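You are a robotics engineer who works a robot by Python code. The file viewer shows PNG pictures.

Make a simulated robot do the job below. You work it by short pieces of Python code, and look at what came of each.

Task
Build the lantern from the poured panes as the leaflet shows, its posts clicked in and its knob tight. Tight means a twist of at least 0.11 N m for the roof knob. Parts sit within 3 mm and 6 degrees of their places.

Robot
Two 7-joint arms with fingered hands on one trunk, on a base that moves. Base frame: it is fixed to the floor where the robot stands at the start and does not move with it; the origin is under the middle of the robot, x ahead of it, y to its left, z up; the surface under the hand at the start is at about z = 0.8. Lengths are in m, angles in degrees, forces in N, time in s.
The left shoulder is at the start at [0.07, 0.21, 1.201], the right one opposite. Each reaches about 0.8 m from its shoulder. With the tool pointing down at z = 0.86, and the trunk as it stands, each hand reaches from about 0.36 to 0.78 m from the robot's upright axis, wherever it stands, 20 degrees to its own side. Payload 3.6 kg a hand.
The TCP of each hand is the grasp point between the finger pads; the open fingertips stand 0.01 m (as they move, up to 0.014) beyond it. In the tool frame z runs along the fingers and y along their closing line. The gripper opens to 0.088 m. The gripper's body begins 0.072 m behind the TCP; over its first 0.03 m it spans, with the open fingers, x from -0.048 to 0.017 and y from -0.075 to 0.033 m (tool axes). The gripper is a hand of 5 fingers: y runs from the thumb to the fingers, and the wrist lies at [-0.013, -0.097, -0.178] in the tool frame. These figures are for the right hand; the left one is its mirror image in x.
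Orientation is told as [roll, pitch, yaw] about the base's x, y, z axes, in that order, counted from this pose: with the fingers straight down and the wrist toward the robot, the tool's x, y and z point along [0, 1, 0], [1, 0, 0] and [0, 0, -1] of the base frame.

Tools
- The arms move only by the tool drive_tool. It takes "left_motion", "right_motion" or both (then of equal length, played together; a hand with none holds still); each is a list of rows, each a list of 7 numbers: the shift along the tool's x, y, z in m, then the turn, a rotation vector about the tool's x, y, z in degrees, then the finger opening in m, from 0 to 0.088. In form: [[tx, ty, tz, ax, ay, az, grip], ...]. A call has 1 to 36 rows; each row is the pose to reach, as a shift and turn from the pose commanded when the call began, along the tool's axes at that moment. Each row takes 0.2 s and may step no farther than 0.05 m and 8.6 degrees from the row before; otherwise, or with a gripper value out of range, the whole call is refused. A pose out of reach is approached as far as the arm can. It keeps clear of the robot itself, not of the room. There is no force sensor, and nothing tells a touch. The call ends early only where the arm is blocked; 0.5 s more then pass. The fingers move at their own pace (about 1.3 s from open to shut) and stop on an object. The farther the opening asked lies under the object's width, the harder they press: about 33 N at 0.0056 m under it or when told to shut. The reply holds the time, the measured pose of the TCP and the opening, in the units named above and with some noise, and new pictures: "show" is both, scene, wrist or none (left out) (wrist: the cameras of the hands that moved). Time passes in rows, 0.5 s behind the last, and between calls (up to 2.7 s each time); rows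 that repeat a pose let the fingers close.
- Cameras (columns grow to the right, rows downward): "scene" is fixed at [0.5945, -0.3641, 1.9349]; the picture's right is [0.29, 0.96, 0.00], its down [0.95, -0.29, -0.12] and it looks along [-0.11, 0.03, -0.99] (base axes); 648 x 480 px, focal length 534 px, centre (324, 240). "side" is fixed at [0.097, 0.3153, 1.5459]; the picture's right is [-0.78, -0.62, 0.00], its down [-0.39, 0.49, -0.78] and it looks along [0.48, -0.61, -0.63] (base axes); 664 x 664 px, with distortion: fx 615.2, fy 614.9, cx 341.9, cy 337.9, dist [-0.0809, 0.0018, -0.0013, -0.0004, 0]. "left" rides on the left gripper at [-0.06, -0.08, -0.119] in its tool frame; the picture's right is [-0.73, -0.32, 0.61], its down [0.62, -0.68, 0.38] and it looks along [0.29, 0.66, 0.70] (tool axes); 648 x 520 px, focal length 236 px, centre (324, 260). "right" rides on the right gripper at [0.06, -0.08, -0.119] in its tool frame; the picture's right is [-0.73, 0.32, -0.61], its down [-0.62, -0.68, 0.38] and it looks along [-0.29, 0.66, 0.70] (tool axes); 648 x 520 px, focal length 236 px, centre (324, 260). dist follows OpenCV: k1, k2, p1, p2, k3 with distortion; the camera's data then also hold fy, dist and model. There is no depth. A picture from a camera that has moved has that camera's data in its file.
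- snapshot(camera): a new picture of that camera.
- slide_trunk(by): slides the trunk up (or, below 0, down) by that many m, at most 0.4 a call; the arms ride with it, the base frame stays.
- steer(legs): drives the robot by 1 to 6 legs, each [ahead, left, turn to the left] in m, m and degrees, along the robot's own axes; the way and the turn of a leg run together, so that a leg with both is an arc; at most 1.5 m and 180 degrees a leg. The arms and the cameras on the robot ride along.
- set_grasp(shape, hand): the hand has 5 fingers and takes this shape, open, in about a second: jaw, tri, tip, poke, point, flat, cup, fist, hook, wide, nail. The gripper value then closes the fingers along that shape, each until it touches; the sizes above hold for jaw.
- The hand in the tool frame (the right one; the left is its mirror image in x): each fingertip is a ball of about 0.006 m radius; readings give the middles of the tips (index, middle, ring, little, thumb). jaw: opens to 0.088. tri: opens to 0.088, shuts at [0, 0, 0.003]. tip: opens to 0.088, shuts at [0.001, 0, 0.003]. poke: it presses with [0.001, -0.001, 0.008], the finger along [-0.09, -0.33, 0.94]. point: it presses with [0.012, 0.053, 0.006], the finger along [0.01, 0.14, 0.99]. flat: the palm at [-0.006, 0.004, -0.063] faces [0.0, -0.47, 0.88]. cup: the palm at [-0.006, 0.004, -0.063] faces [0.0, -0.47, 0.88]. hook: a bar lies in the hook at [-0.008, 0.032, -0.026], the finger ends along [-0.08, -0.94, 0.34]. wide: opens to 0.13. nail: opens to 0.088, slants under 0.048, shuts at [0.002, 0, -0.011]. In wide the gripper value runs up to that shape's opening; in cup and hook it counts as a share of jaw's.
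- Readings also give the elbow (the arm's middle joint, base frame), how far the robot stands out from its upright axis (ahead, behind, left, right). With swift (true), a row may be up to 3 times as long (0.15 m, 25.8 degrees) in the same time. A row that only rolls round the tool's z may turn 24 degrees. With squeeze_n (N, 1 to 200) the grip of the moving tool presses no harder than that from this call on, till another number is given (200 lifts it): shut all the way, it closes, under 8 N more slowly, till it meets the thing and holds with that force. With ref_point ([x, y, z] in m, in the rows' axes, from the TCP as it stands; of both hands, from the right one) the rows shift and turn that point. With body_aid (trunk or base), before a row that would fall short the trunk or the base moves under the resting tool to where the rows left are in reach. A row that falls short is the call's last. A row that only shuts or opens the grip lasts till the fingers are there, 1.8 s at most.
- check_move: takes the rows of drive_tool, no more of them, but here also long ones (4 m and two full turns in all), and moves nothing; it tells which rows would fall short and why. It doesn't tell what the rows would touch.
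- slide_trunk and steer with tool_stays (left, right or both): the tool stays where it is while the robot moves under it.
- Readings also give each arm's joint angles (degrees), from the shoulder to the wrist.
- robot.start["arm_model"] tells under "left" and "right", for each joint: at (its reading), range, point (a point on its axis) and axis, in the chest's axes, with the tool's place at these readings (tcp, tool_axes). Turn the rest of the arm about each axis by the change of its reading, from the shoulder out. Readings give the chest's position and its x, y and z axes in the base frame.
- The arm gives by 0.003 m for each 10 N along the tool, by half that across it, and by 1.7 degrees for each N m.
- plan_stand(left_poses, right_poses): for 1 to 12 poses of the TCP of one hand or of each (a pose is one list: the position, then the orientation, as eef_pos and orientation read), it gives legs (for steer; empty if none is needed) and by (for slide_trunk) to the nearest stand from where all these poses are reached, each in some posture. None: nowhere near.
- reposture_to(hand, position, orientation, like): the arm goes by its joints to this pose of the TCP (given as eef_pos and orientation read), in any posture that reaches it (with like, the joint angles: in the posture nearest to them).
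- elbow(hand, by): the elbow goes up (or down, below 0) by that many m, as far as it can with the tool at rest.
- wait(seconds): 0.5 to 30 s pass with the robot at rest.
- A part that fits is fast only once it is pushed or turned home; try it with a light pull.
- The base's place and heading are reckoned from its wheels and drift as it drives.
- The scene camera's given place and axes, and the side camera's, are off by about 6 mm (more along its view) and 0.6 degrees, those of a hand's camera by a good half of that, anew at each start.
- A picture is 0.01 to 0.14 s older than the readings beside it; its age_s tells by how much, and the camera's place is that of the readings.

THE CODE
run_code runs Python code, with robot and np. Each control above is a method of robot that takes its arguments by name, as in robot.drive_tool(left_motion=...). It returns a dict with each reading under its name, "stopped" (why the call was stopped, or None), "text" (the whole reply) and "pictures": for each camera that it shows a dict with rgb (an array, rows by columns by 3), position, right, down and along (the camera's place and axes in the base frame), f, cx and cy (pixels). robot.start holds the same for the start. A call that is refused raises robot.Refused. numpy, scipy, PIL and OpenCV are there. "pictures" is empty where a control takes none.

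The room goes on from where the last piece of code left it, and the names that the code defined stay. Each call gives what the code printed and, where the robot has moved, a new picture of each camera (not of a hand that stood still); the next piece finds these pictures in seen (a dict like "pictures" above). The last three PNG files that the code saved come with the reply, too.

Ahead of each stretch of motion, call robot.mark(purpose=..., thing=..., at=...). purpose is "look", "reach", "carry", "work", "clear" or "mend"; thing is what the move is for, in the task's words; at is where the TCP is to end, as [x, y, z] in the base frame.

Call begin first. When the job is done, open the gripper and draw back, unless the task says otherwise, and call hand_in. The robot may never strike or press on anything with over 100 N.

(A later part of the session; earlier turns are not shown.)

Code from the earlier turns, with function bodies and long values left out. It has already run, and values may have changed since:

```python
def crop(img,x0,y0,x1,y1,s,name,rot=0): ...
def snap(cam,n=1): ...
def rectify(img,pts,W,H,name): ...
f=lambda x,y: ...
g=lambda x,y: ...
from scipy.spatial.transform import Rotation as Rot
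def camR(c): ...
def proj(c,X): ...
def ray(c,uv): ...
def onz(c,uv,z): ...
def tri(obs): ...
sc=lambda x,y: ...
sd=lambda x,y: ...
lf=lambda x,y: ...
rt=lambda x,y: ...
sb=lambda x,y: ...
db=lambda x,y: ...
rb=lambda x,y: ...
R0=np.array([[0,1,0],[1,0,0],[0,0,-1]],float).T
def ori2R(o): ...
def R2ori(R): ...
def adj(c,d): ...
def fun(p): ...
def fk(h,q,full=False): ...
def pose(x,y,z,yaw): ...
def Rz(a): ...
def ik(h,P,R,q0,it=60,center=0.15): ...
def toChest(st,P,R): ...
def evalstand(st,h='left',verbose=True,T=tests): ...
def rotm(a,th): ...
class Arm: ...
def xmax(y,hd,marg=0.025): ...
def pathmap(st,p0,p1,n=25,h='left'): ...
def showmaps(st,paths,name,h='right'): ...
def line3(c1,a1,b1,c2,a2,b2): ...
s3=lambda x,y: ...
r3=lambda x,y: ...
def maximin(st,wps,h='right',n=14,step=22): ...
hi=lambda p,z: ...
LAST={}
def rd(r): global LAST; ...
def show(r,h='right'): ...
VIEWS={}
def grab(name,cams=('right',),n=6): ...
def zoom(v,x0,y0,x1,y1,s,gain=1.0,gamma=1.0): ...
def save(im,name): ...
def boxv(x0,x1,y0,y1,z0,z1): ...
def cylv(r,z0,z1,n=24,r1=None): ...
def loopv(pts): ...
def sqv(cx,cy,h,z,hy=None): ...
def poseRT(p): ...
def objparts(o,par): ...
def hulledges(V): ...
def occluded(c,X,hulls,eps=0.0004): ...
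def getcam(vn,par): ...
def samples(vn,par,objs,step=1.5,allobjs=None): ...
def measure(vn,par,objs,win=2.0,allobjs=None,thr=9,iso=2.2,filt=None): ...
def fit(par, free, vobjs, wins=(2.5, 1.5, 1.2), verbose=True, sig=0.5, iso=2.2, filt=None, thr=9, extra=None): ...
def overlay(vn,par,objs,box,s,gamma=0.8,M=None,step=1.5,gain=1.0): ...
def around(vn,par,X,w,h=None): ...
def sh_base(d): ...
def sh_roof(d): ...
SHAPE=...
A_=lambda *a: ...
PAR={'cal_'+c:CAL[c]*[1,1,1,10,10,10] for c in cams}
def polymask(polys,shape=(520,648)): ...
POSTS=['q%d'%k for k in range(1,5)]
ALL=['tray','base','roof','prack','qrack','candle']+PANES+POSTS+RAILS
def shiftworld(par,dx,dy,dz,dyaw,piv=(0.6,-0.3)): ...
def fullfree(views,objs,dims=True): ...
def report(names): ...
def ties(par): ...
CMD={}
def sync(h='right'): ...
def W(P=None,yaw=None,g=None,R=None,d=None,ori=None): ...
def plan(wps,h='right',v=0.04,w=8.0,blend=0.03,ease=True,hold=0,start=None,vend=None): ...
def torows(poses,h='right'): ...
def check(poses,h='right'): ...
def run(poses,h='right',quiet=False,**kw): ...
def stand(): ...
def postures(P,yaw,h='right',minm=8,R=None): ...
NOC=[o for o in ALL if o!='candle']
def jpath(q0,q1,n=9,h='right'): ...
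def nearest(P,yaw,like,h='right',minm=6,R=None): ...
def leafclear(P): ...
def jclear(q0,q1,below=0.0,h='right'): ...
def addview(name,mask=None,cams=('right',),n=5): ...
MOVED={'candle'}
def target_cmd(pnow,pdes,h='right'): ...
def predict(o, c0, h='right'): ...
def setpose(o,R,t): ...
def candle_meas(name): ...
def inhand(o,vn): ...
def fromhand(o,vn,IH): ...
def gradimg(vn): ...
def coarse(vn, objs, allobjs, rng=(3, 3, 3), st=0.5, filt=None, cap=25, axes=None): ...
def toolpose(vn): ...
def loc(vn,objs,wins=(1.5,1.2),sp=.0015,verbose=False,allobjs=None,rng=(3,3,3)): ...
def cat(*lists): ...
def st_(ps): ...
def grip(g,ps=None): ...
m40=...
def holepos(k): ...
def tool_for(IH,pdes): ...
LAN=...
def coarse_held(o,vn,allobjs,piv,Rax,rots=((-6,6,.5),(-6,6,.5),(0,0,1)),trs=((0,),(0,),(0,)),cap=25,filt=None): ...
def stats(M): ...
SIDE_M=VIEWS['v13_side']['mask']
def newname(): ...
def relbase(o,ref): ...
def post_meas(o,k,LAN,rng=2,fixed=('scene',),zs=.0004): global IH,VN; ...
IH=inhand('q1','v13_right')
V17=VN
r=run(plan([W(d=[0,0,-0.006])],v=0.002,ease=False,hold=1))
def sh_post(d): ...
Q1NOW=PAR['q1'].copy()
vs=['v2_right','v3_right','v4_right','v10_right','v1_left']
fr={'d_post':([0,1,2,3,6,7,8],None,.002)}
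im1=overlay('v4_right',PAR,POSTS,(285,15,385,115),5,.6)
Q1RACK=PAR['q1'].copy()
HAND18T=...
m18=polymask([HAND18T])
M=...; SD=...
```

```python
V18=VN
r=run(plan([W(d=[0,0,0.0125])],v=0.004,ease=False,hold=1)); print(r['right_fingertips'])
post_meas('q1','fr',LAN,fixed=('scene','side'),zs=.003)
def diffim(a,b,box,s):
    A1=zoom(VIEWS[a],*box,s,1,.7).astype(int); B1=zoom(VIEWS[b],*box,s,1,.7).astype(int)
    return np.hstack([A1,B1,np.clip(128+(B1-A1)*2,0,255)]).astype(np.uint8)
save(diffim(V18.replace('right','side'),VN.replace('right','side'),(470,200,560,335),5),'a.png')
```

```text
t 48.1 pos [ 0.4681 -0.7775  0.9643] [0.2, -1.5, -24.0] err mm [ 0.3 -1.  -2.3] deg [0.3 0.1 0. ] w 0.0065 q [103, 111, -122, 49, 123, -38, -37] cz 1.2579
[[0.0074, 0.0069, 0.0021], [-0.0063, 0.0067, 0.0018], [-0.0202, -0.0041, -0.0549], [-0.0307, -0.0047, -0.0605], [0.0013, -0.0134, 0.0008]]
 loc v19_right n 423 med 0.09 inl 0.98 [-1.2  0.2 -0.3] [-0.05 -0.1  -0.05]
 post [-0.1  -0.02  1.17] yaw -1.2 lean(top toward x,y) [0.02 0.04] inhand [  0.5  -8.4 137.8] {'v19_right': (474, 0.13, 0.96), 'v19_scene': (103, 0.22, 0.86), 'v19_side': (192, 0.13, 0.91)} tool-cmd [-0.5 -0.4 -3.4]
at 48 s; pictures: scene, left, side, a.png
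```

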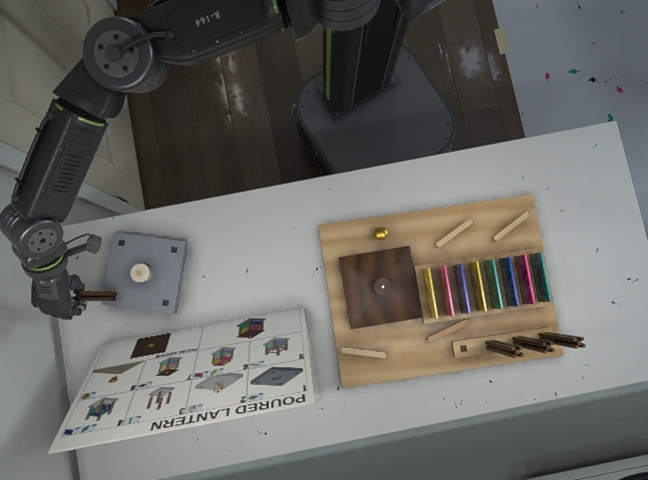

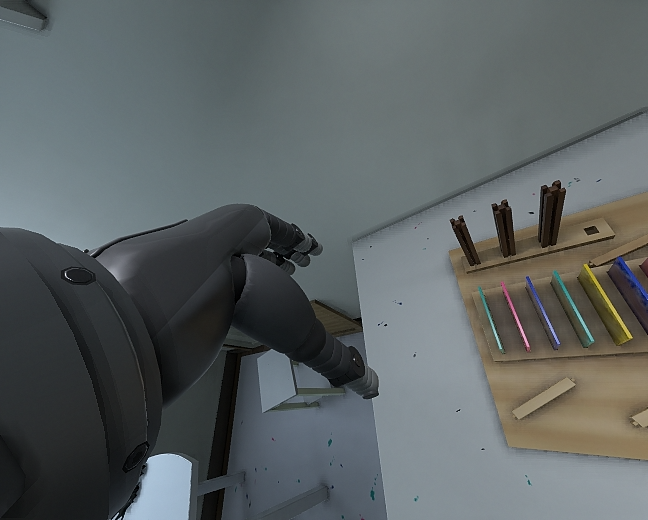

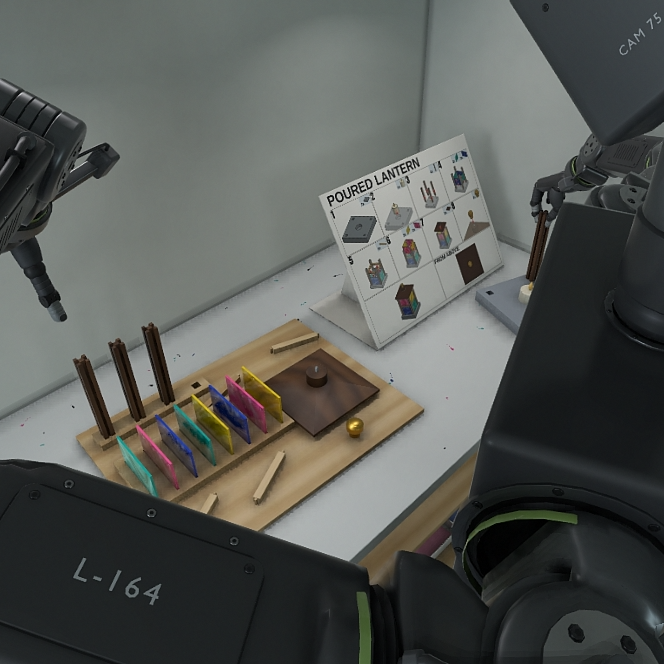

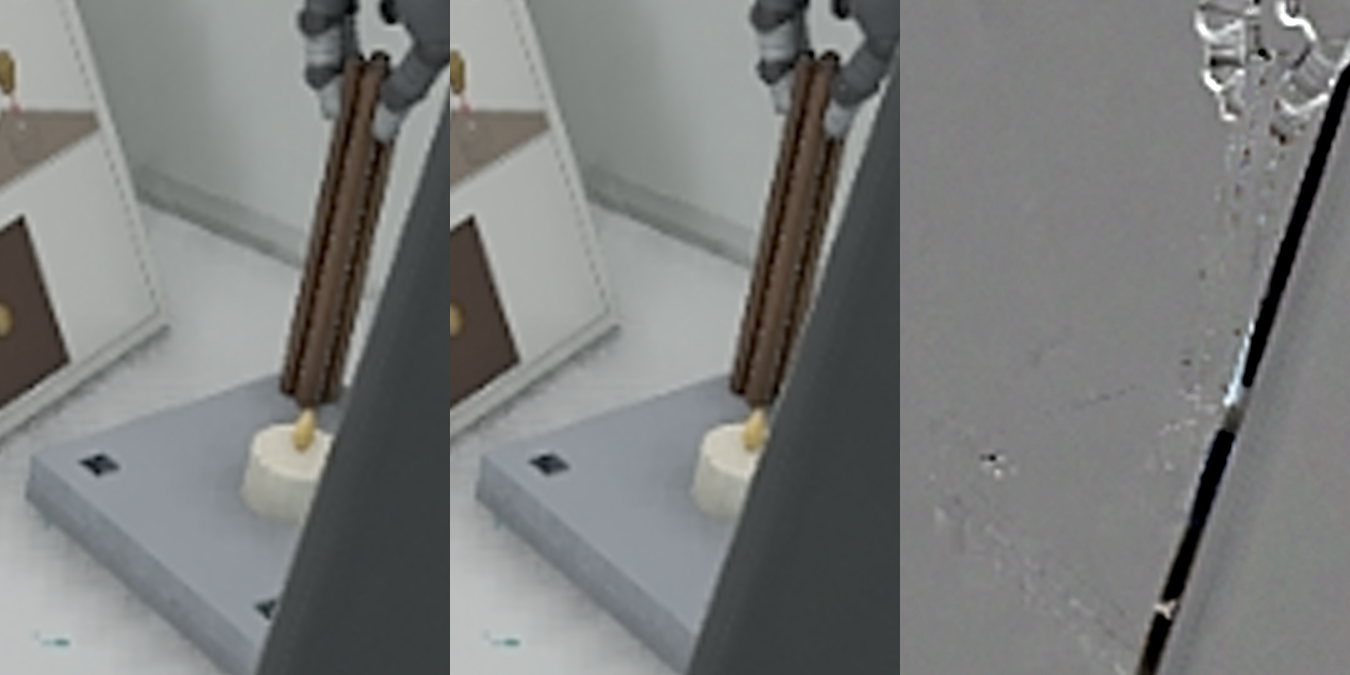

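```python
def goto_post(o,prevthing='post'):
    global VN
    q=PAR[o]
    p1=plan([W(d=[0,0,-0.0028])]); p1+=grip(0.04,p1); p1+=plan([W(d=[0,0,0.045])],start=st_(p1),v=0.025,ease=False)
    e=p1[-1][0]
    p2=plan([W(e+[0.02,0.07,0.015],-21),W([0.57,-0.43,1.025],-10),W([0.70,-0.20,1.03],-8),W([q[0],q[1],1.005],q[3],0.04)],start=st_(p1))
    txt=check(p1+p2+plan([W(d=[0,0,-0.045])],start=st_(p2))); print(len(p1+p2),txt.split('\n')[0])
    assert txt.startswith('every')
    robot.mark(purpose='clear',thing=prevthing,at=list(e))
    run(p1); n=newname(); addview(n,m40,n=4); global VCLR; VCLR=n+'_right'
    robot.mark(purpose='reach',thing='post',at=[q[0],q[1],0.96])
    run(p2); n=newname(); addview(n,m40,n=4); VN=n+'_right'
    TR=[x for x in ALL if x not in MOVED and x!='base']
    loc(VN,[x for x in TR if x!=o],allobjs=TR)
    old=PAR[o].copy()
    M,SD=fit(PAR,{o:([0,1],None,[.002,.002])},{VN:([o],TR)},verbose=False); print(' shift mm',np.round((PAR[o]-old)[:2]*1000,2),stats(M),'tool-cmd',np.round((toolpose(VN)[0]-CMD['right']['P'])*1000,1))
goto_post('q2')
loc(VCLR,['base'],allobjs=LAN)
M,SD=fit(PAR,{'q1':(range(6),None,[.002,.002,.002,2,1,1])},{VCLR:(['q1'],LAN)},wins=(2,1.5,1.2),verbose=False,thr=5); print(relbase('q1',holepos('fr')),stats(M))
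n=newname(); grab(n,('side','scene'),8); VIEWS[n+'_side']['mask']=SIDE_M
for c in ('side','scene'): PAR['v_'+n+'_'+c]=np.zeros(6); loc(n+'_'+c,['base'],allobjs=LAN,rng=(0,0,0))
M,SD=fit(PAR,{'q1':(range(6),None,[.002,.002,.002,2,1,1])},{v:(['q1'],LAN) for v in (VCLR,n+'_side',n+'_scene')},wins=(1.5,1.2),verbose=False,thr=5); print(relbase('q1',holepos('fr')),stats(M),SD)
```

```text
26 every row is in reach
t 50.6 pos [ 0.4694 -0.777   1.0081] [-0.1, -1.7, -24.0] err mm [ 1.6 -0.5 -0.7] deg [-0.1  0.1  0. ] w 0.0409 q [94, 112, -108, 53, 117, -42, -31] cz 1.258
t 55.6 pos [ 0.7823 -0.0659  1.0072] [-0.1, 0.1, -8.4] err mm [0.5 0.3 2.2] deg [-0.1  0.1  0.1] w 0.0409 q [80, 34, -86, 75, 48, -72, 71] cz 1.2534
 loc v21_right n 2650 med 0.13 inl 0.94 [-0.7 -1.1  0.9] [-0.11  0.06 -0.06]
 shift mm [-0.06  0.01] {'v21_right': (416, 0.18, 0.92)} tool-cmd [ 1.5 -0.1  1.9]
 loc v20_right n 436 med 0.06 inl 0.98 [-0.2  0.7 -0.1] [-0.02 -0.07 -0.1 ]
(array([ 0.04, -0.07,  0.77]), 'yaw -1.1', 'lean(top toward x,y)', array([0.05, 0.01])) {'v20_right': (418, 0.11, 0.97)}
 loc v22_side n 126 med 0.06 inl 0.93 [ 0.1 -0.  -0. ] [-0.02  0.   -0.02]
 loc v22_scene n 239 med 0.15 inl 0.93 [-0.1 -0.1  0.1] [0.01 0.02 0.02]
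(array([-0.17,  0.04,  1.39]), 'yaw -1.1', 'lean(top toward x,y)', array([0.  , 0.05])) {'v20_right': (418, 0.13, 0.97), 'v22_side': (37, 0.47, 0.51), 'v22_scene': (104, 0.17, 0.97)} {'q1': array([0.0001, 0.0002, 0.0003, 0.2618, 0.0635, 0.0805])}
at 56 s; pictures: scene, right, side
```

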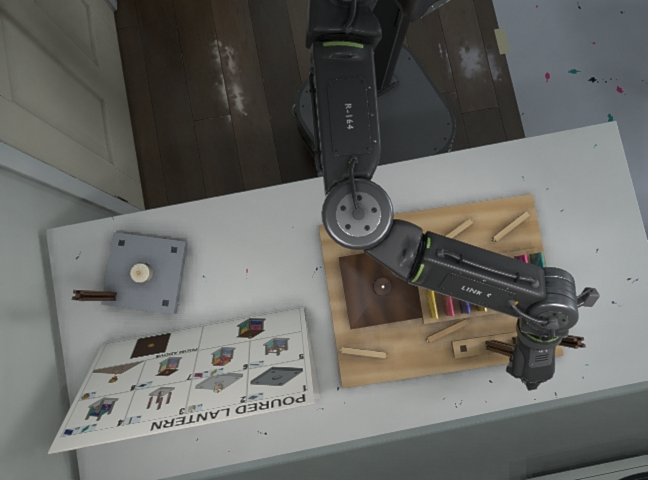

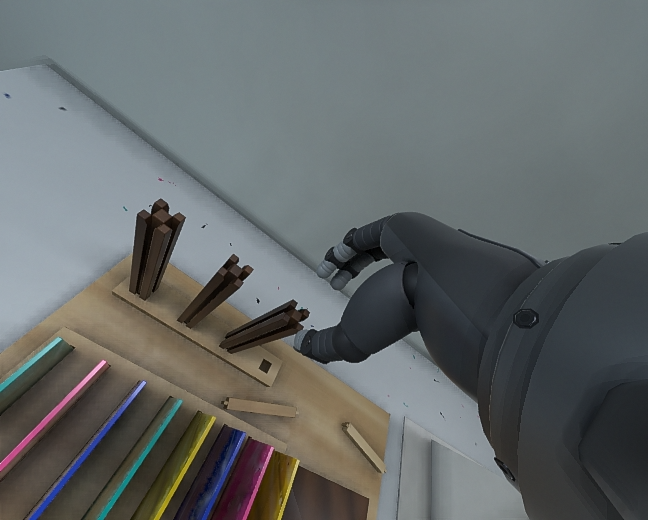

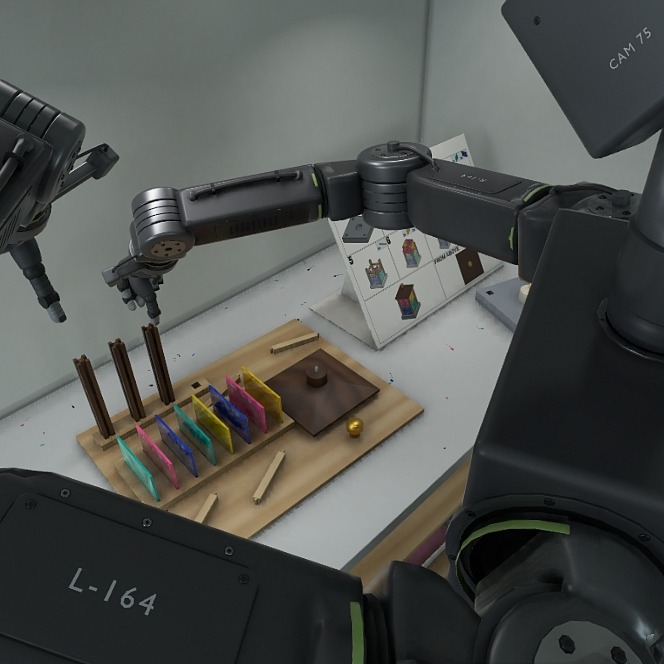

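```python
Q1=PAR['q1'].copy()
PAR['q1']=A_(0.4636,-0.7743,0.8333,-25.0,0.1,0.1); IH0=inhand('q1','v16_right'); PAR['q1']=Q1; print(IH0[1],Rot.from_matrix(IH0[0]@R0).as_rotvec()*57.3)
def pick_post(o,k):
    global IH,VN,LAN
    P,R=tool_for(IH0,PAR[o]); P=P+[-0.001,0,0]; print(P,R2ori(R))
    p1=plan([W(P,R=R,g=0.034)],v=0.02); p1+=grip(0.0,p1)
    r=run(p1,squeeze_n=200)
    assert 0.004<r['right_width']<0.02
    hp=holepos(k); MOVED.add(o)
    Pd,Rd=tool_for(IH0,A_(hp[0],hp[1],hp[2]+0.012+0.007,PAR['base'][3],0,0))
    robot.mark(purpose='carry',thing='post',at=list(Pd+[0,0,-0.019]))
    p1=plan([W(d=[0,0,0.03])],v=0.012,ease=False)
    p2=plan([W(P+[-0.025,-0.015,0.08]),W([0.64,-0.27,1.05],-12),W([0.54,-0.45,1.035],-16),W(Pd+[0.008,0.03,0.03],R=Rd),W(Pd,R=Rd)],blend=0.02,start=st_(p1))
    txt=check(p1+p2+plan([W(d=[0,0,-0.03])],start=st_(p2))); print(len(p1+p2),txt.split('\n')[0]); assert txt.startswith('every')
    run(p1+p2); LAN=LAN+[o]; IH=IH0
    post_meas(o,k,LAN,rng=4.5,fixed=('scene','side'),zs=.001)
pick_post('q2','fl')
save(overlay(VN,PAR,LAN,(140,230,400,460),4,.7),'a.png')
```

```text
[ 0.0004 -0.0086  0.138 ] [1.7652 0.1527 1.0255]
[ 0.7851 -0.0669  0.9588] [-0.1243 -1.7362 -7.4943]
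t 58.2 pos [ 0.7868 -0.0669  0.9601] [-0.4, -1.6, -7.6] err mm [ 1.7 -0.   1.3] deg [-0.3  0.2 -0.1] w 0.0084 q [75, 33, -88, 72, 42, -66, 73] cz 1.256
23 every row is in reach
t 63.3 pos [ 0.5126 -0.6754  0.9833] [-0.3, -1.6, -23.3] err mm [-0.2  0.6  2. ] deg [-0.1  0.2  0. ] w 0.0078 q [87, 117, -106, 82, 90, -33, 5] cz 1.2529
 loc v23_right n 387 med 0.08 inl 0.95 [-1.1  0.6 -0.4] [-0.03 -0.01 -0.02]
 post [-3.7  -1.3  20.64] yaw 0.3 lean(top toward x,y) [1.45 1.28] inhand [ -0.8 -10.2 137.9] {'v23_right': (416, 0.13, 0.91), 'v23_scene': (58, 0.4, 0.57), 'v23_side': (226, 0.17, 0.83)} tool-cmd [-1.3  0.9  1.5]
at 63 s; pictures: scene, right, side, a.png
```

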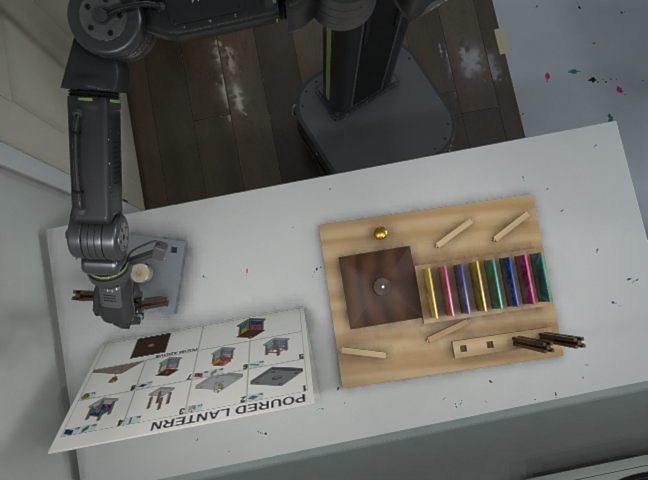

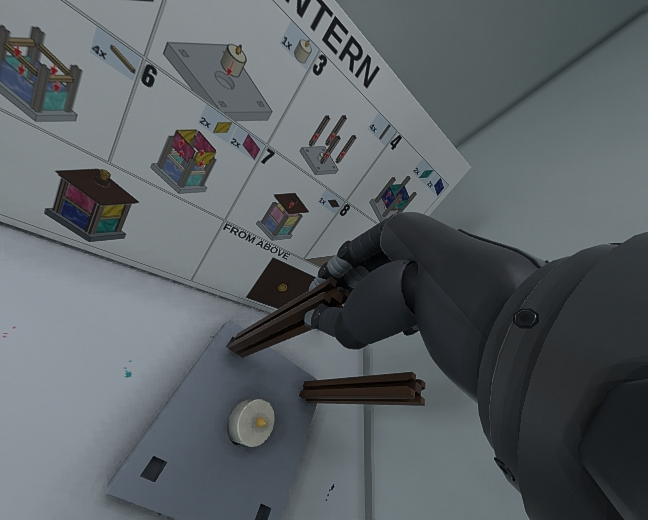

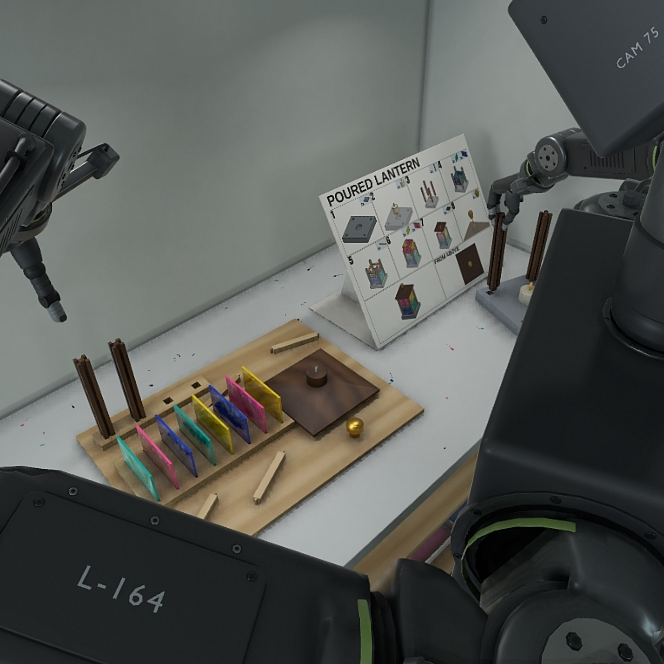

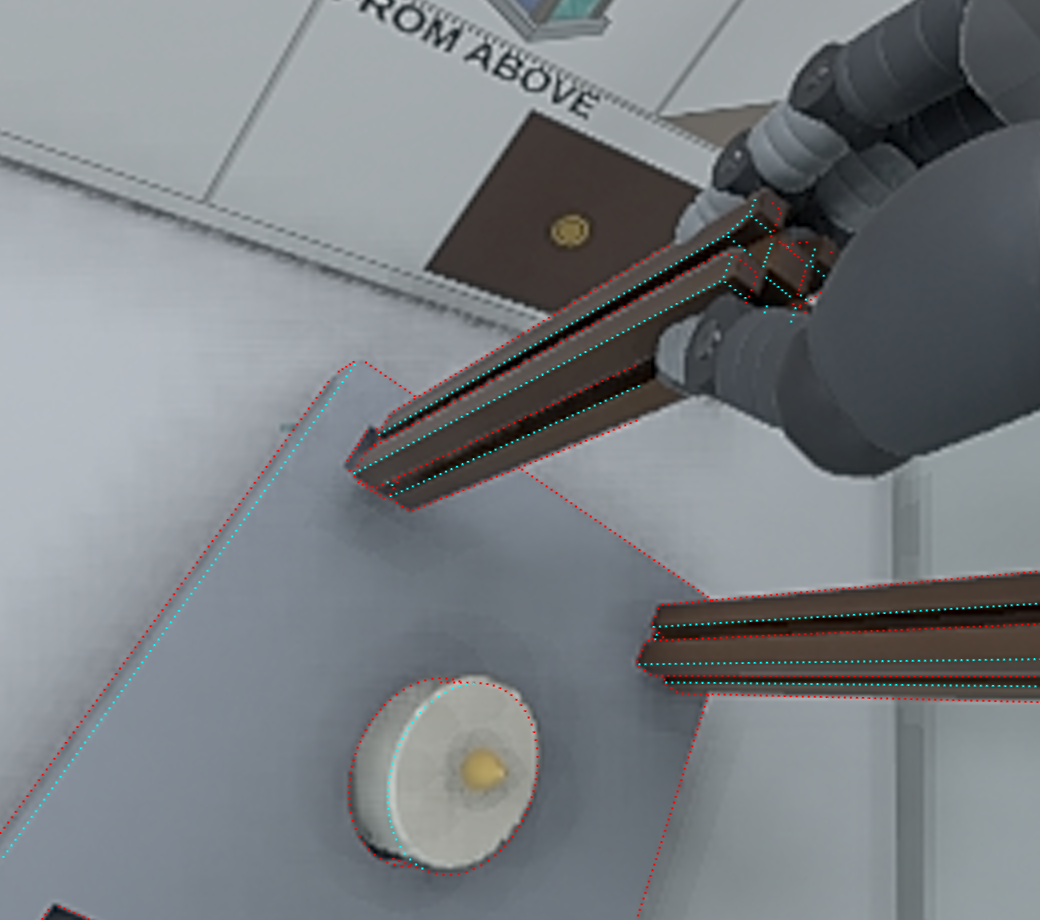

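```python
sv=VN.replace('right','side')
VIEWS[sv]['mask']=polymask([[(560,205),(664,0),(664,664),(470,664),(480,440),(528,300),(548,250)],[(485,150),(664,120),(664,200),(520,200),(520,228),(485,222)]],(664,664))
M,SD=fit(PAR,{'q1':(range(6),None,[.002,.002,.002,2,1,1])},{v:(['q1'],LAN) for v in (VCLR,VN,sv)},wins=(1.5,1.2),verbose=False,thr=5); print(relbase('q1',holepos('fr')),stats(M),SD['q1'][:3]*1000)
def post_align(o,k,h):
    hp=holepos(k); P,R=target_cmd(PAR[o],A_(hp[0],hp[1],hp[2]+0.012+h,PAR['base'][3],0,0)); return plan([W(P,R=R)],v=0.004,w=2,hold=1)
run(post_align('q2','fl',0.003))
post_meas('q2','fl',LAN,fixed=('side',),zs=.0007)
```

```text
(array([-0.1 , -0.05,  0.62]), 'yaw -0.6', 'lean(top toward x,y)', array([0.06, 0.02])) {'v20_right': (422, 0.17, 0.96), 'v23_right': (564, 0.16, 0.92), 'v23_side': (230, 0.15, 0.83)} [0.0615 0.1359 0.1114]
t 64.2 pos [ 0.5117 -0.6789  0.9777] [1.0, -3.2, -23.9] err mm [-0.6 -1.2  1.9] deg [-0.1  0.1 -0.3] w 0.0076 q [88, 117, -109, 81, 92, -30, 4] cz 1.2529
 loc v24_right n 355 med 0.10 inl 0.94 [-1.1  0.4 -0.4] [-0.05  0.05 -0.03]
 post [ 0.78 -1.74 15.53] yaw 0.5 lean(top toward x,y) [ 0.44 -0.22] inhand [ -1.2 -10.6 137.2] {'v24_right': (469, 0.12, 0.94), 'v24_side': (231, 0.17, 0.86)} tool-cmd [-1.2 -0.6  1.4]
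at 64 s; pictures: scene, right, side
```

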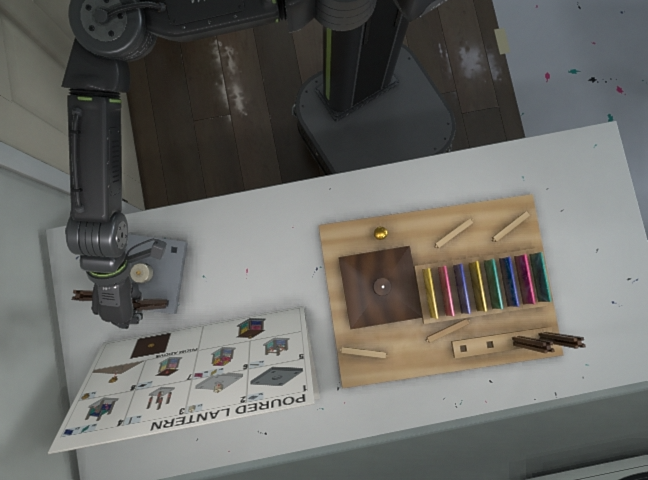

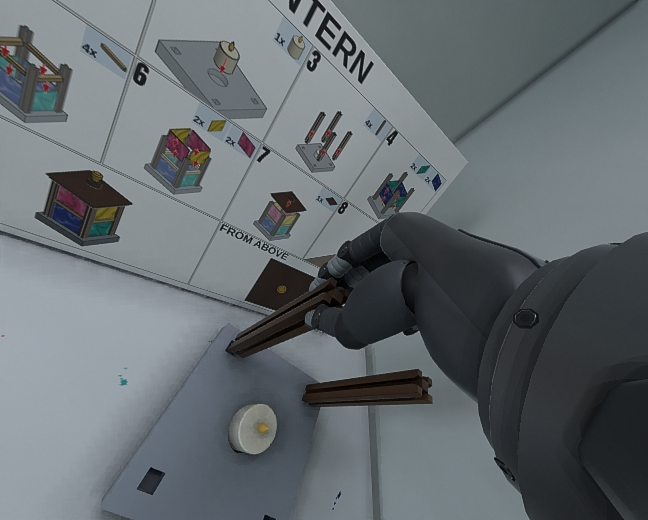

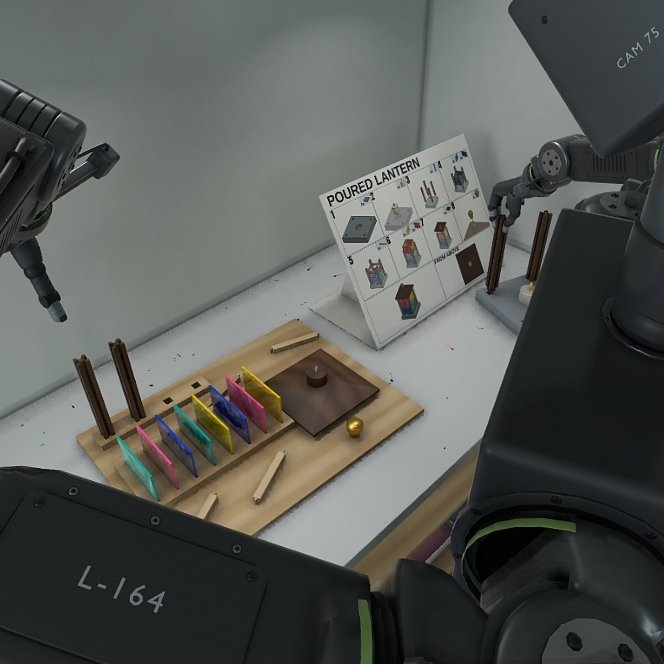

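```python
def post_insert(o,k,fixed):
    for i in range(4):
        e=relbase(o,holepos(k))[0]
        if max(abs(e[0]),abs(e[1]))<0.45 and e[2]<17: break
        run(post_align(o,k,0.0018)); post_meas(o,k,LAN,fixed=fixed,zs=.0007)
    e=relbase(o,holepos(k))[0]; assert max(abs(e[0]),abs(e[1]))<0.6
    hp=holepos(k); d=A_(hp[0],hp[1],hp[2]+0.009)-PAR[o][:3]; d[:2]*=0.7
    t0=toolpose(VN)[0][2]-CMD['right']['P'][2]
    run(plan([W(d=d)],v=0.0018,ease=False)); post_meas(o,k,LAN,fixed=fixed,zs=.001)
    e=relbase(o,holepos(k))[0]; assert e[2]<10.8, 'not in'
    robot.mark(purpose='work',thing='post',at=list(CMD['right']['P']+[0,0,-e[2]*1e-3]))
    run(plan([W(d=[0,0,-(e[2]*1e-3+0.008)])],v=0.003,ease=False,hold=1)); post_meas(o,k,LAN,fixed=fixed,zs=.003)
    e=relbase(o,holepos(k))[0]; assert e[2]<2.2, 'not home'
    run(plan([W(d=[0,0,0.0118])],v=0.004,ease=False,hold=1)); post_meas(o,k,LAN,fixed=fixed,zs=.003)
post_insert('q2','fl',('side',))
```

```text
t 64.7 pos [ 0.5115 -0.6752  0.9748] [1.1, -3.5, -23.8] err mm [-0.1 -0.2  0.7] deg [0.3 0.1 0.3] w 0.0076 q [88, 117, -109, 82, 92, -29, 5] cz 1.2529
 loc v25_right n 352 med 0.10 inl 0.89 [-1.   0.5 -0.7] [-0.07  0.08 -0.03]
 post [ 0.3   1.19 13.95] yaw 0.2 lean(top toward x,y) [-0.06 -0.06] inhand [ -1.2 -11.  136.1] {'v25_right': (467, 0.14, 0.96), 'v25_side': (231, 0.22, 0.85)} tool-cmd [ 0.  -0.5  0.4]
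t 65.2 pos [ 0.5107 -0.6759  0.9744] [1.1, -3.5, -24.3] err mm [-0.3 -0.   0.4] deg [ 0.3 -0.   0. ] w 0.0076 q [88, 117, -109, 82, 91, -29, 6] cz 1.2529
 loc v26_right n 369 med 0.09 inl 0.91 [-1.5 -0.1 -0.5] [-0.01  0.05 -0.02]
 post [ 0.21  0.76 13.02] yaw 0.1 lean(top toward x,y) [-0.13 -0.11] inhand [ -1.4 -10.5 136.5] {'v26_right': (469, 0.13, 0.96), 'v26_side': (228, 0.14, 0.91)} tool-cmd [-0.2  0.4  0. ]
t 65.8 pos [ 0.5097 -0.6773  0.9749] [0.6, -3.4, -24.4] err mm [-1.2 -0.9  0.1] deg [-0.   0.1  0. ] w 0.0076 q [88, 117, -109, 82, 90, -29, 6] cz 1.2529
 loc v27_right n 375 med 0.09 inl 0.94 [-1.2  0.7  0. ] [-0.05  0.06 -0.03]
 post [ 0.6  -1.72 13.72] yaw 0.0 lean(top toward x,y) [0.03 0.28] inhand [ -1.4 -10.6 136.7] {'v27_right': (466, 0.12, 0.94), 'v27_side': (225, 0.16, 0.86)} tool-cmd [-0.1 -0.8  0.1]
t 66.4 pos [ 0.5118 -0.6766  0.9746] [1.1, -3.3, -24.2] err mm [ 1.1 -1.5 -0.2] deg [0.2 0.1 0.3] w 0.0076 q [88, 117, -109, 82, 91, -29, 6] cz 1.2529
 loc v28_right n 369 med 0.09 inl 0.94 [-1.  -0.3  0.7] [ 0.02  0.06 -0.  ]
 post [-0.68  1.09 13.55] yaw -0.0 lean(top toward x,y) [ 0.22 -0.18] inhand [ -1.2 -10.9 136.6] {'v28_right': (477, 0.15, 0.95), 'v28_side': (232, 0.18, 0.91)} tool-cmd [ 0.1 -0.2 -0.2]
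Traceback (most recent call last):
  File "code53", line 16, in <module>
    post_insert('q2','fl',('side',))
    ~~~~~~~~~~~^^^^^^^^^^^^^^^^^^^^^
  File "code53", line 7, in post_insert
    e=relbase(o,holepos(k))[0]; assert max(abs(e[0]),abs(e[1]))<0.6
                                       ^^^^^^^^^^^^^^^^^^^^^^^^^^^^
AssertionError
at 66 s; pictures: scene, right, side
```

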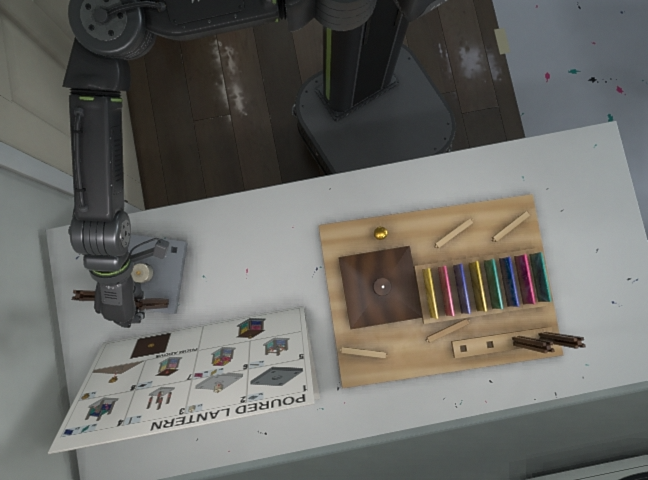

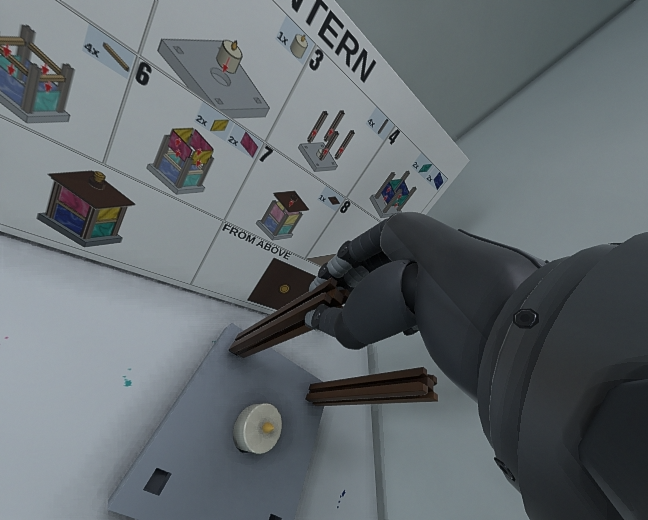

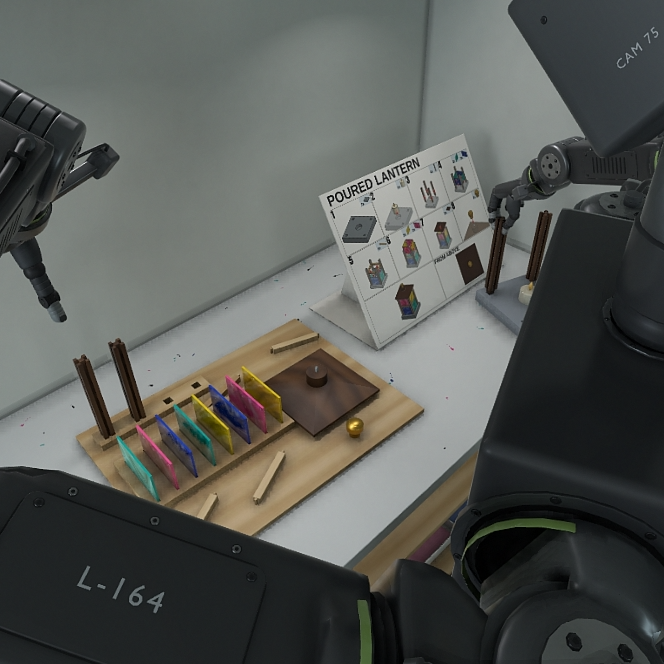

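```python
def nudge(o,k,gain,h=None):
    hp=holepos(k); d=A_(hp[0],hp[1],hp[2]+0.012+(h or 0))-PAR[o][:3]; d[:2]*=gain
    if h is None: d[2]=0
    return plan([W(d=d)],v=0.004,ease=False)
run(nudge('q2','fl',0.45,0.001)); post_meas('q2','fl',LAN,fixed=('side',),zs=.0007)
```

```text
t 66.9 pos [ 0.512  -0.6771  0.9743] [1.1, -3.3, -24.2] err mm [ 1.2 -1.4  0. ] deg [0.2 0.1 0.3] w 0.0076 q [88, 117, -109, 82, 91, -29, 6] cz 1.2529
 loc v29_right n 380 med 0.10 inl 0.89 [-1.   0.3 -0.3] [-0.05  0.1   0.02]
 post [-0.29 -1.2  12.62] yaw 1.9 lean(top toward x,y) [0.42 0.2 ] inhand [ -3.2 -10.8 137.2] {'v29_right': (460, 0.1, 0.93), 'v29_side': (233, 0.22, 0.84)} tool-cmd [ 0.1 -0.1  0. ]
at 67 s; pictures: scene, side
```

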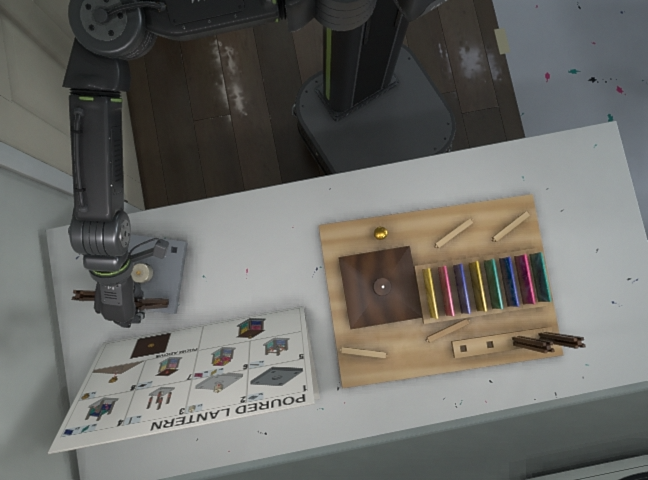

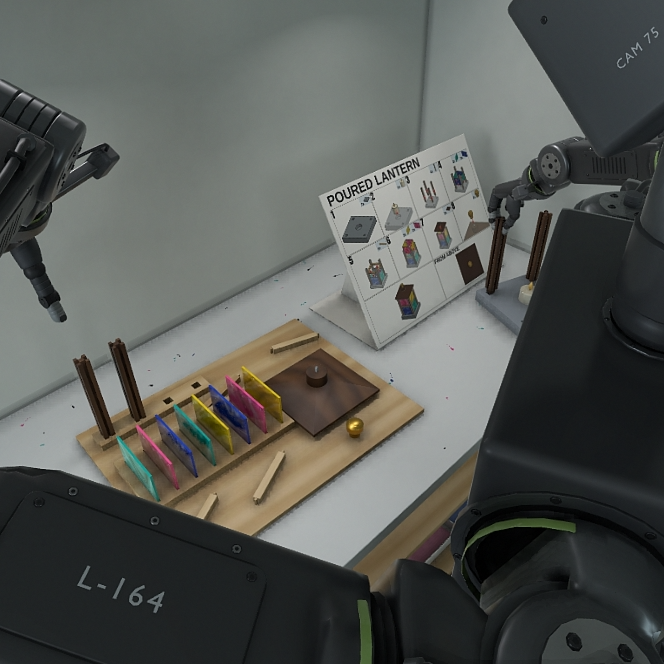

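```python
print(LAST['right_fingertips'])
save(np.vstack([diffim('v28_right','v29_right',(220,270,350,365),4),diffim('v28_side','v29_side',(470,270,522,308),10)]),'a.png')
```

```text
[[0.006, 0.009, 0.0033], [-0.008, 0.0099, 0.0027], [-0.0215, -0.004, -0.0551], [-0.0309, -0.0053, -0.0589], [-0.0009, -0.0093, 0.0015]]
at 67 s; pictures: a.png
```

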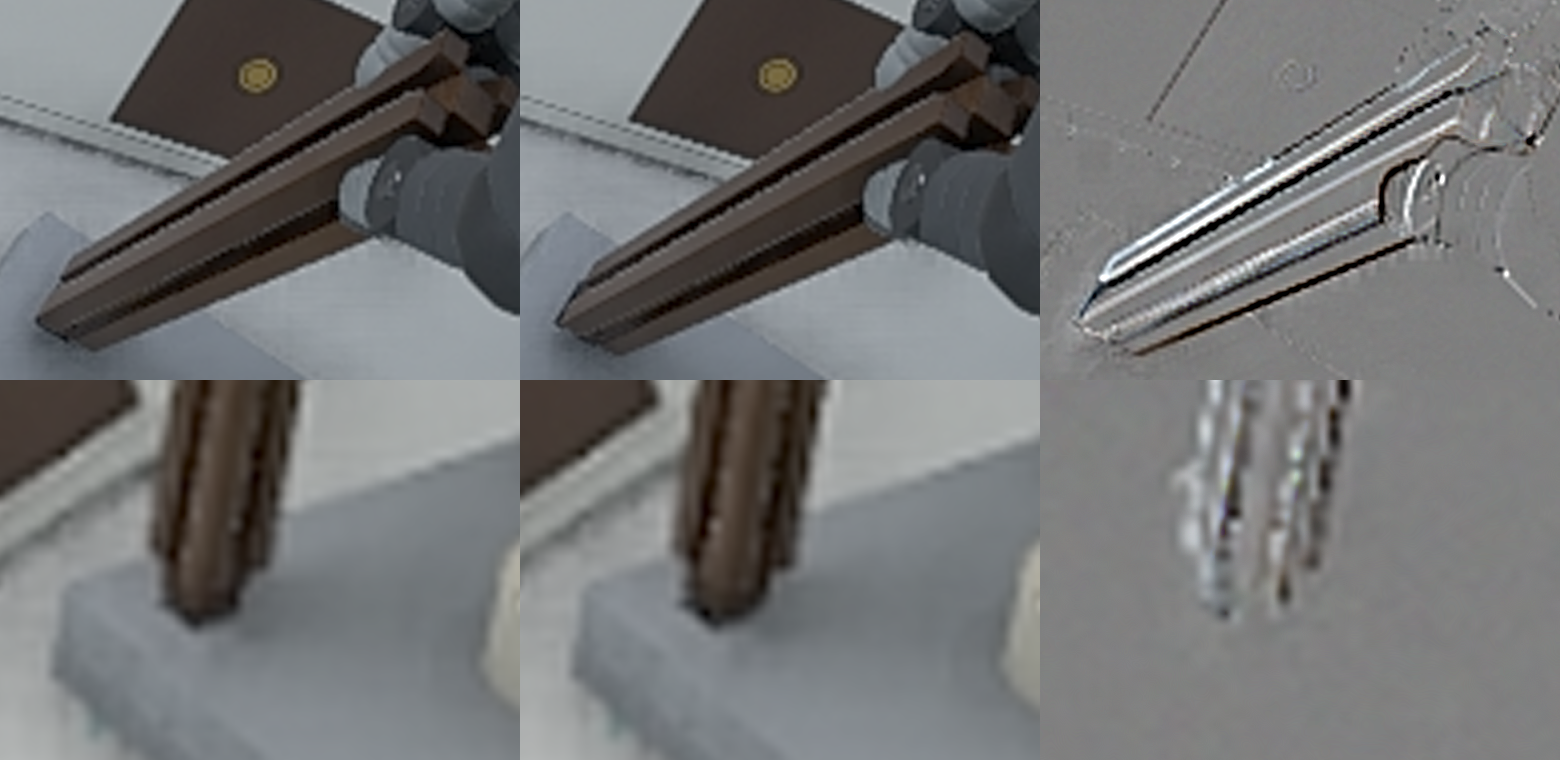

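```python
dd=Rz(PAR['base'][3])@A_(0.0002,0.0009,0)
ps=plan([W(d=dd)],ease=False); ps+=plan([W(d=[0,0,-0.0035])],v=0.0012,ease=False,start=st_(ps))
run(ps); post_meas('q2','fl',LAN,fixed=('side',),zs=.001)
```

```text
t 68.1 pos [ 0.5105 -0.6751  0.9721] [1.1, -3.5, -24.4] err mm [-0.8 -0.1  1.3] deg [ 0.1 -0.   0.1] w 0.0076 q [88, 117, -110, 82, 91, -28, 6] cz 1.2529
 loc v30_right n 360 med 0.09 inl 0.94 [-1.4 -0.2 -0.3] [-0.03  0.08  0.  ]
 post [-0.15 -0.12  9.69] yaw 2.1 lean(top toward x,y) [-0.26 -0.02] inhand [ -2.7  -9.9 136.7] {'v30_right': (462, 0.14, 0.92), 'v30_side': (229, 0.17, 0.89)} tool-cmd [-1.2 -0.   0. ]
at 68 s; pictures: scene, right, side
```

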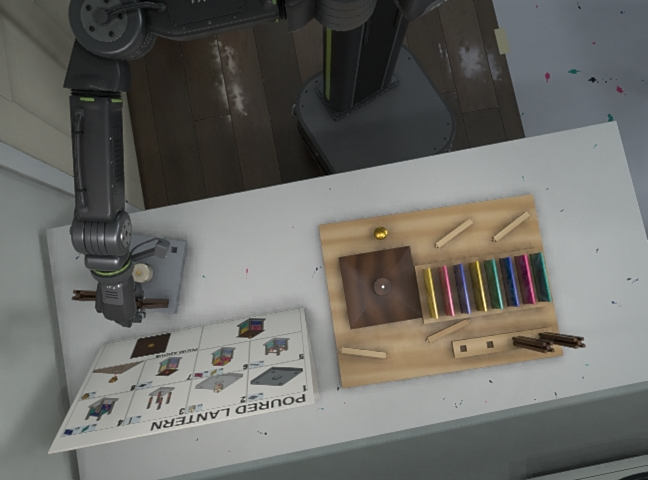

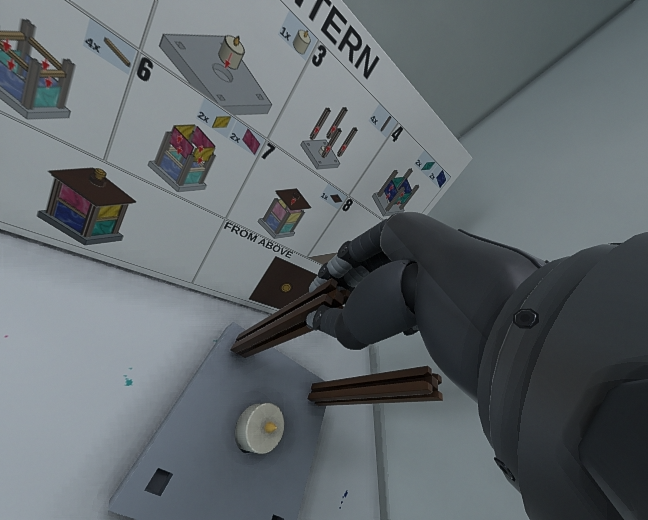

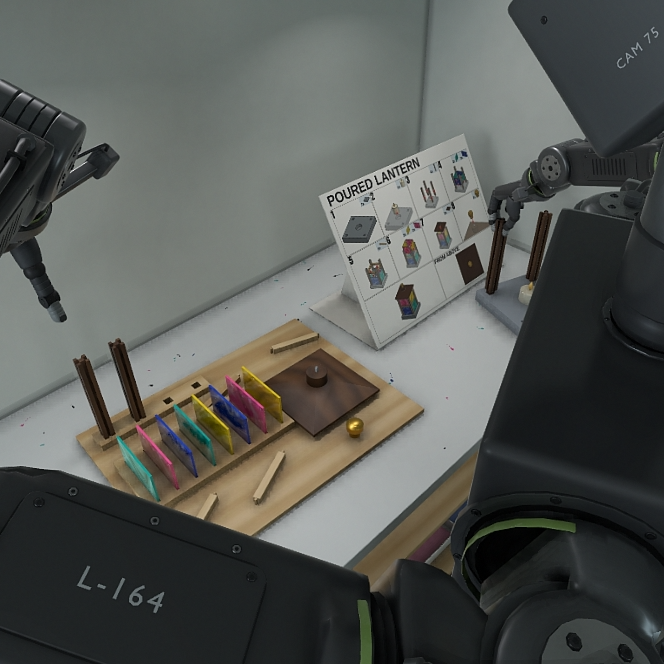

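```python
def post_press(o,k,fixed=('side',)):
    hp=holepos(k); b=PAR['base']; p=PAR[o]; e=relbase(o,hp)[0]
    robot.mark(purpose='work',thing='post',at=list(CMD['right']['P']+[0,0,-e[2]*1e-3]))
    P,R=target_cmd(p,A_(p[0],p[1],hp[2]+0.005,b[3]+90*round((p[3]-b[3])/90),p[4]*0.3,p[5]*0.3))
    ps=plan([W(P,R=R)],v=0.003,ease=False); ps+=plan([W(d=[0,0,-0.013])],v=0.003,ease=False,hold=1,start=st_(ps))
    run(ps); post_meas(o,k,LAN,fixed=fixed,zs=.003)
    e=relbase(o,hp)[0]; assert e[2]<2.2, 'not home'
    run(plan([W(d=[0,0,0.0118])],v=0.004,ease=False,hold=1)); post_meas(o,k,LAN,fixed=fixed,zs=.003)
post_press('q2','fl')
```

```text
t 69.7 pos [ 0.5097 -0.6753  0.9626] [1.1, -3.6, -26.8] err mm [-2.  -0.1  9.5] deg [ 0.  -0.3 -0.2] w 0.0076 q [87, 116, -112, 82, 88, -26, 12] cz 1.2544
 loc v31_right n 406 med 0.09 inl 0.97 [-0.5  0.7 -0.7] [-0.02  0.09 -0.05]
 post [-0.18  0.17  1.35] yaw 0.2 lean(top toward x,y) [-0.27  0.17] inhand [ -2.8 -10.4 135.8] {'v31_right': (473, 0.15, 0.91), 'v31_side': (220, 0.15, 0.9)} tool-cmd [-1.4  0.7  8.5]
t 70.7 pos [ 0.5105 -0.6753  0.9647] [1.2, -3.2, -26.7] err mm [-1.2 -0.1 -0.2] deg [ 0.3  0.  -0.1] w 0.007 q [86, 116, -110, 82, 88, -26, 13] cz 1.2546
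 loc v32_right n 395 med 0.09 inl 0.97 [-0.9  0.1 -0.4] [ 0.03  0.03 -0.04]
 post [-0.05  0.07  1.26] yaw 0.1 lean(top toward x,y) [-0.17  0.12] inhand [ -2.4  -9.8 137.1] {'v32_right': (482, 0.15, 0.9), 'v32_side': (220, 0.16, 0.88)} tool-cmd [-1.1 -0.1 -2.1]
at 71 s; pictures: scene, right, side
```

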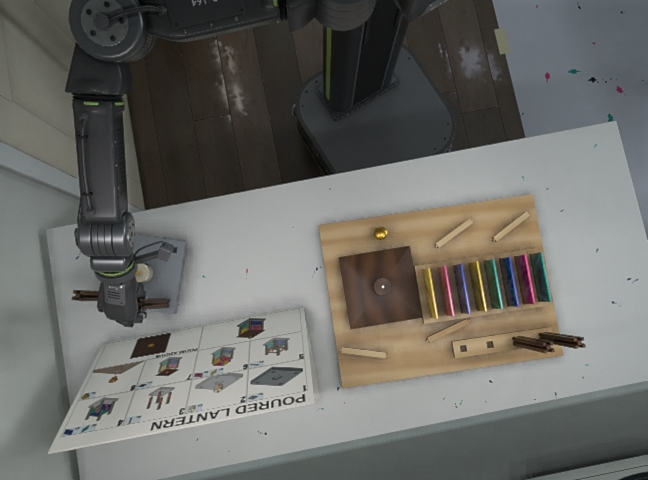

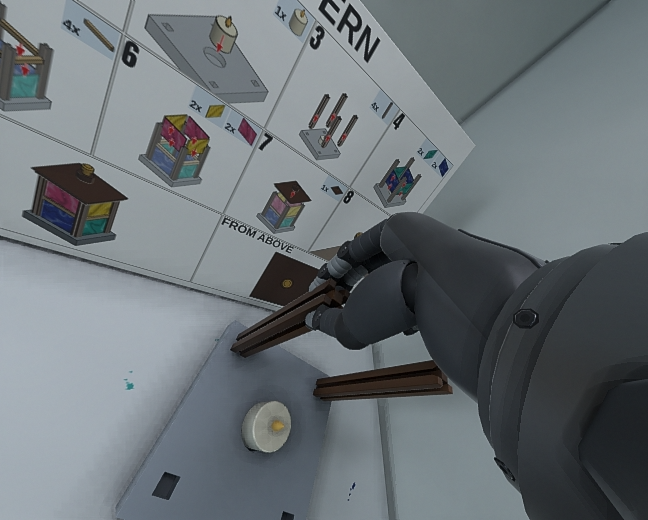

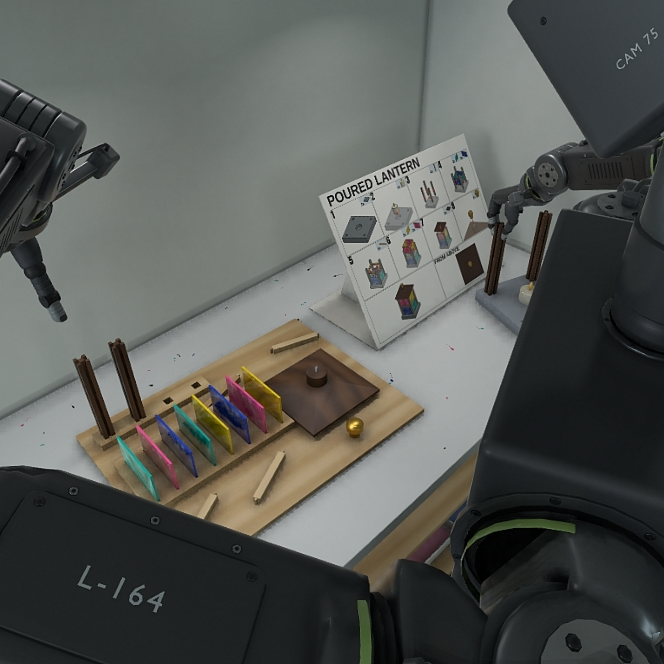

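```python
def post_ok(o,LANv,vns):
    M,SD=fit(PAR,{o:(range(6),None,[.002,.002,.002,2,1,1])},{v:([o],LANv) for v in vns},wins=(1.5,1.2),verbose=False,thr=5); return stats(M)
goto_post('q3'); V_q2=VCLR; loc(V_q2,['base'],allobjs=LAN)
pick_post('q3','nr')
print('q2',post_ok('q2',LAN,[V_q2,VN]),relbase('q2',holepos('fl')))
save(overlay(VN,PAR,LAN,(110,140,400,400),4,.7),'a.png')
```

```text
24 every row is in reach
t 73.2 pos [ 0.5116 -0.6777  1.0066] [1.1, -3.2, -26.7] err mm [-0.1 -2.5 -0.5] deg [ 0.2  0.1 -0.1] w 0.0406 q [86, 119, -102, 85, 87, -34, 12] cz 1.2552
t 77.8 pos [ 0.7883 -0.0118  1.0062] [0.0, 0.2, -9.0] err mm [-1.6  0.1  1.2] deg [ 0.   0.2 -0. ] w 0.0406 q [84, 24, -92, 65, 51, -70, 74] cz 1.2526
 loc v34_right n 2217 med 0.12 inl 0.95 [-0.2 -0.5  0.4] [ 0.06  0.03 -0.03]
 shift mm [-0.02  0.05] {'v34_right': (419, 0.17, 0.94)} tool-cmd [-0.7 -0.9  0.7]
 loc v33_right n 361 med 0.11 inl 0.93 [-1.   0.6  0.5] [-0.1   0.17  0.1 ]
[ 0.7934 -0.0126  0.9588] [-0.1247 -1.6784 -7.9516]
t 80.6 pos [ 0.7952 -0.0117  0.9614] [-0.2, -1.4, -8.0] err mm [1.8 0.9 2.6] deg [-0.   0.3 -0.1] w 0.0115 q [80, 22, -95, 61, 48, -64, 76] cz 1.2528
27 every row is in reach
t 86.7 pos [ 0.3666 -0.7306  0.9806] [-0.3, -1.8, -23.3] err mm [-0.7  0.3 -0.7] deg [-0.1  0.   0. ] w 0.0085 q [102, 136, -106, 79, 98, -44, -25] cz 1.255
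 loc v35_right n 439 med 0.05 inl 0.98 [-0.1  0.2 -1.2] [-0.13  0.07  0.15]
 post [ 1.47  4.15 16.59] yaw -0.7 lean(top toward x,y) [-0.67 -1.58] inhand [  4.   -5.4 139.3] {'v35_right': (478, 0.11, 0.91), 'v35_scene': (89, 0.35, 0.7)} tool-cmd [-1.3  1.4 -1.2]
q2 {'v33_right': (438, 0.15, 0.9), 'v35_right': (356, 0.14, 0.81)} (array([ 0.18, -0.06,  0.36]), 'yaw 0.5', 'lean(top toward x,y)', array([0.09, 0.01]))
at 87 s; pictures: scene, right, side, a.png
```

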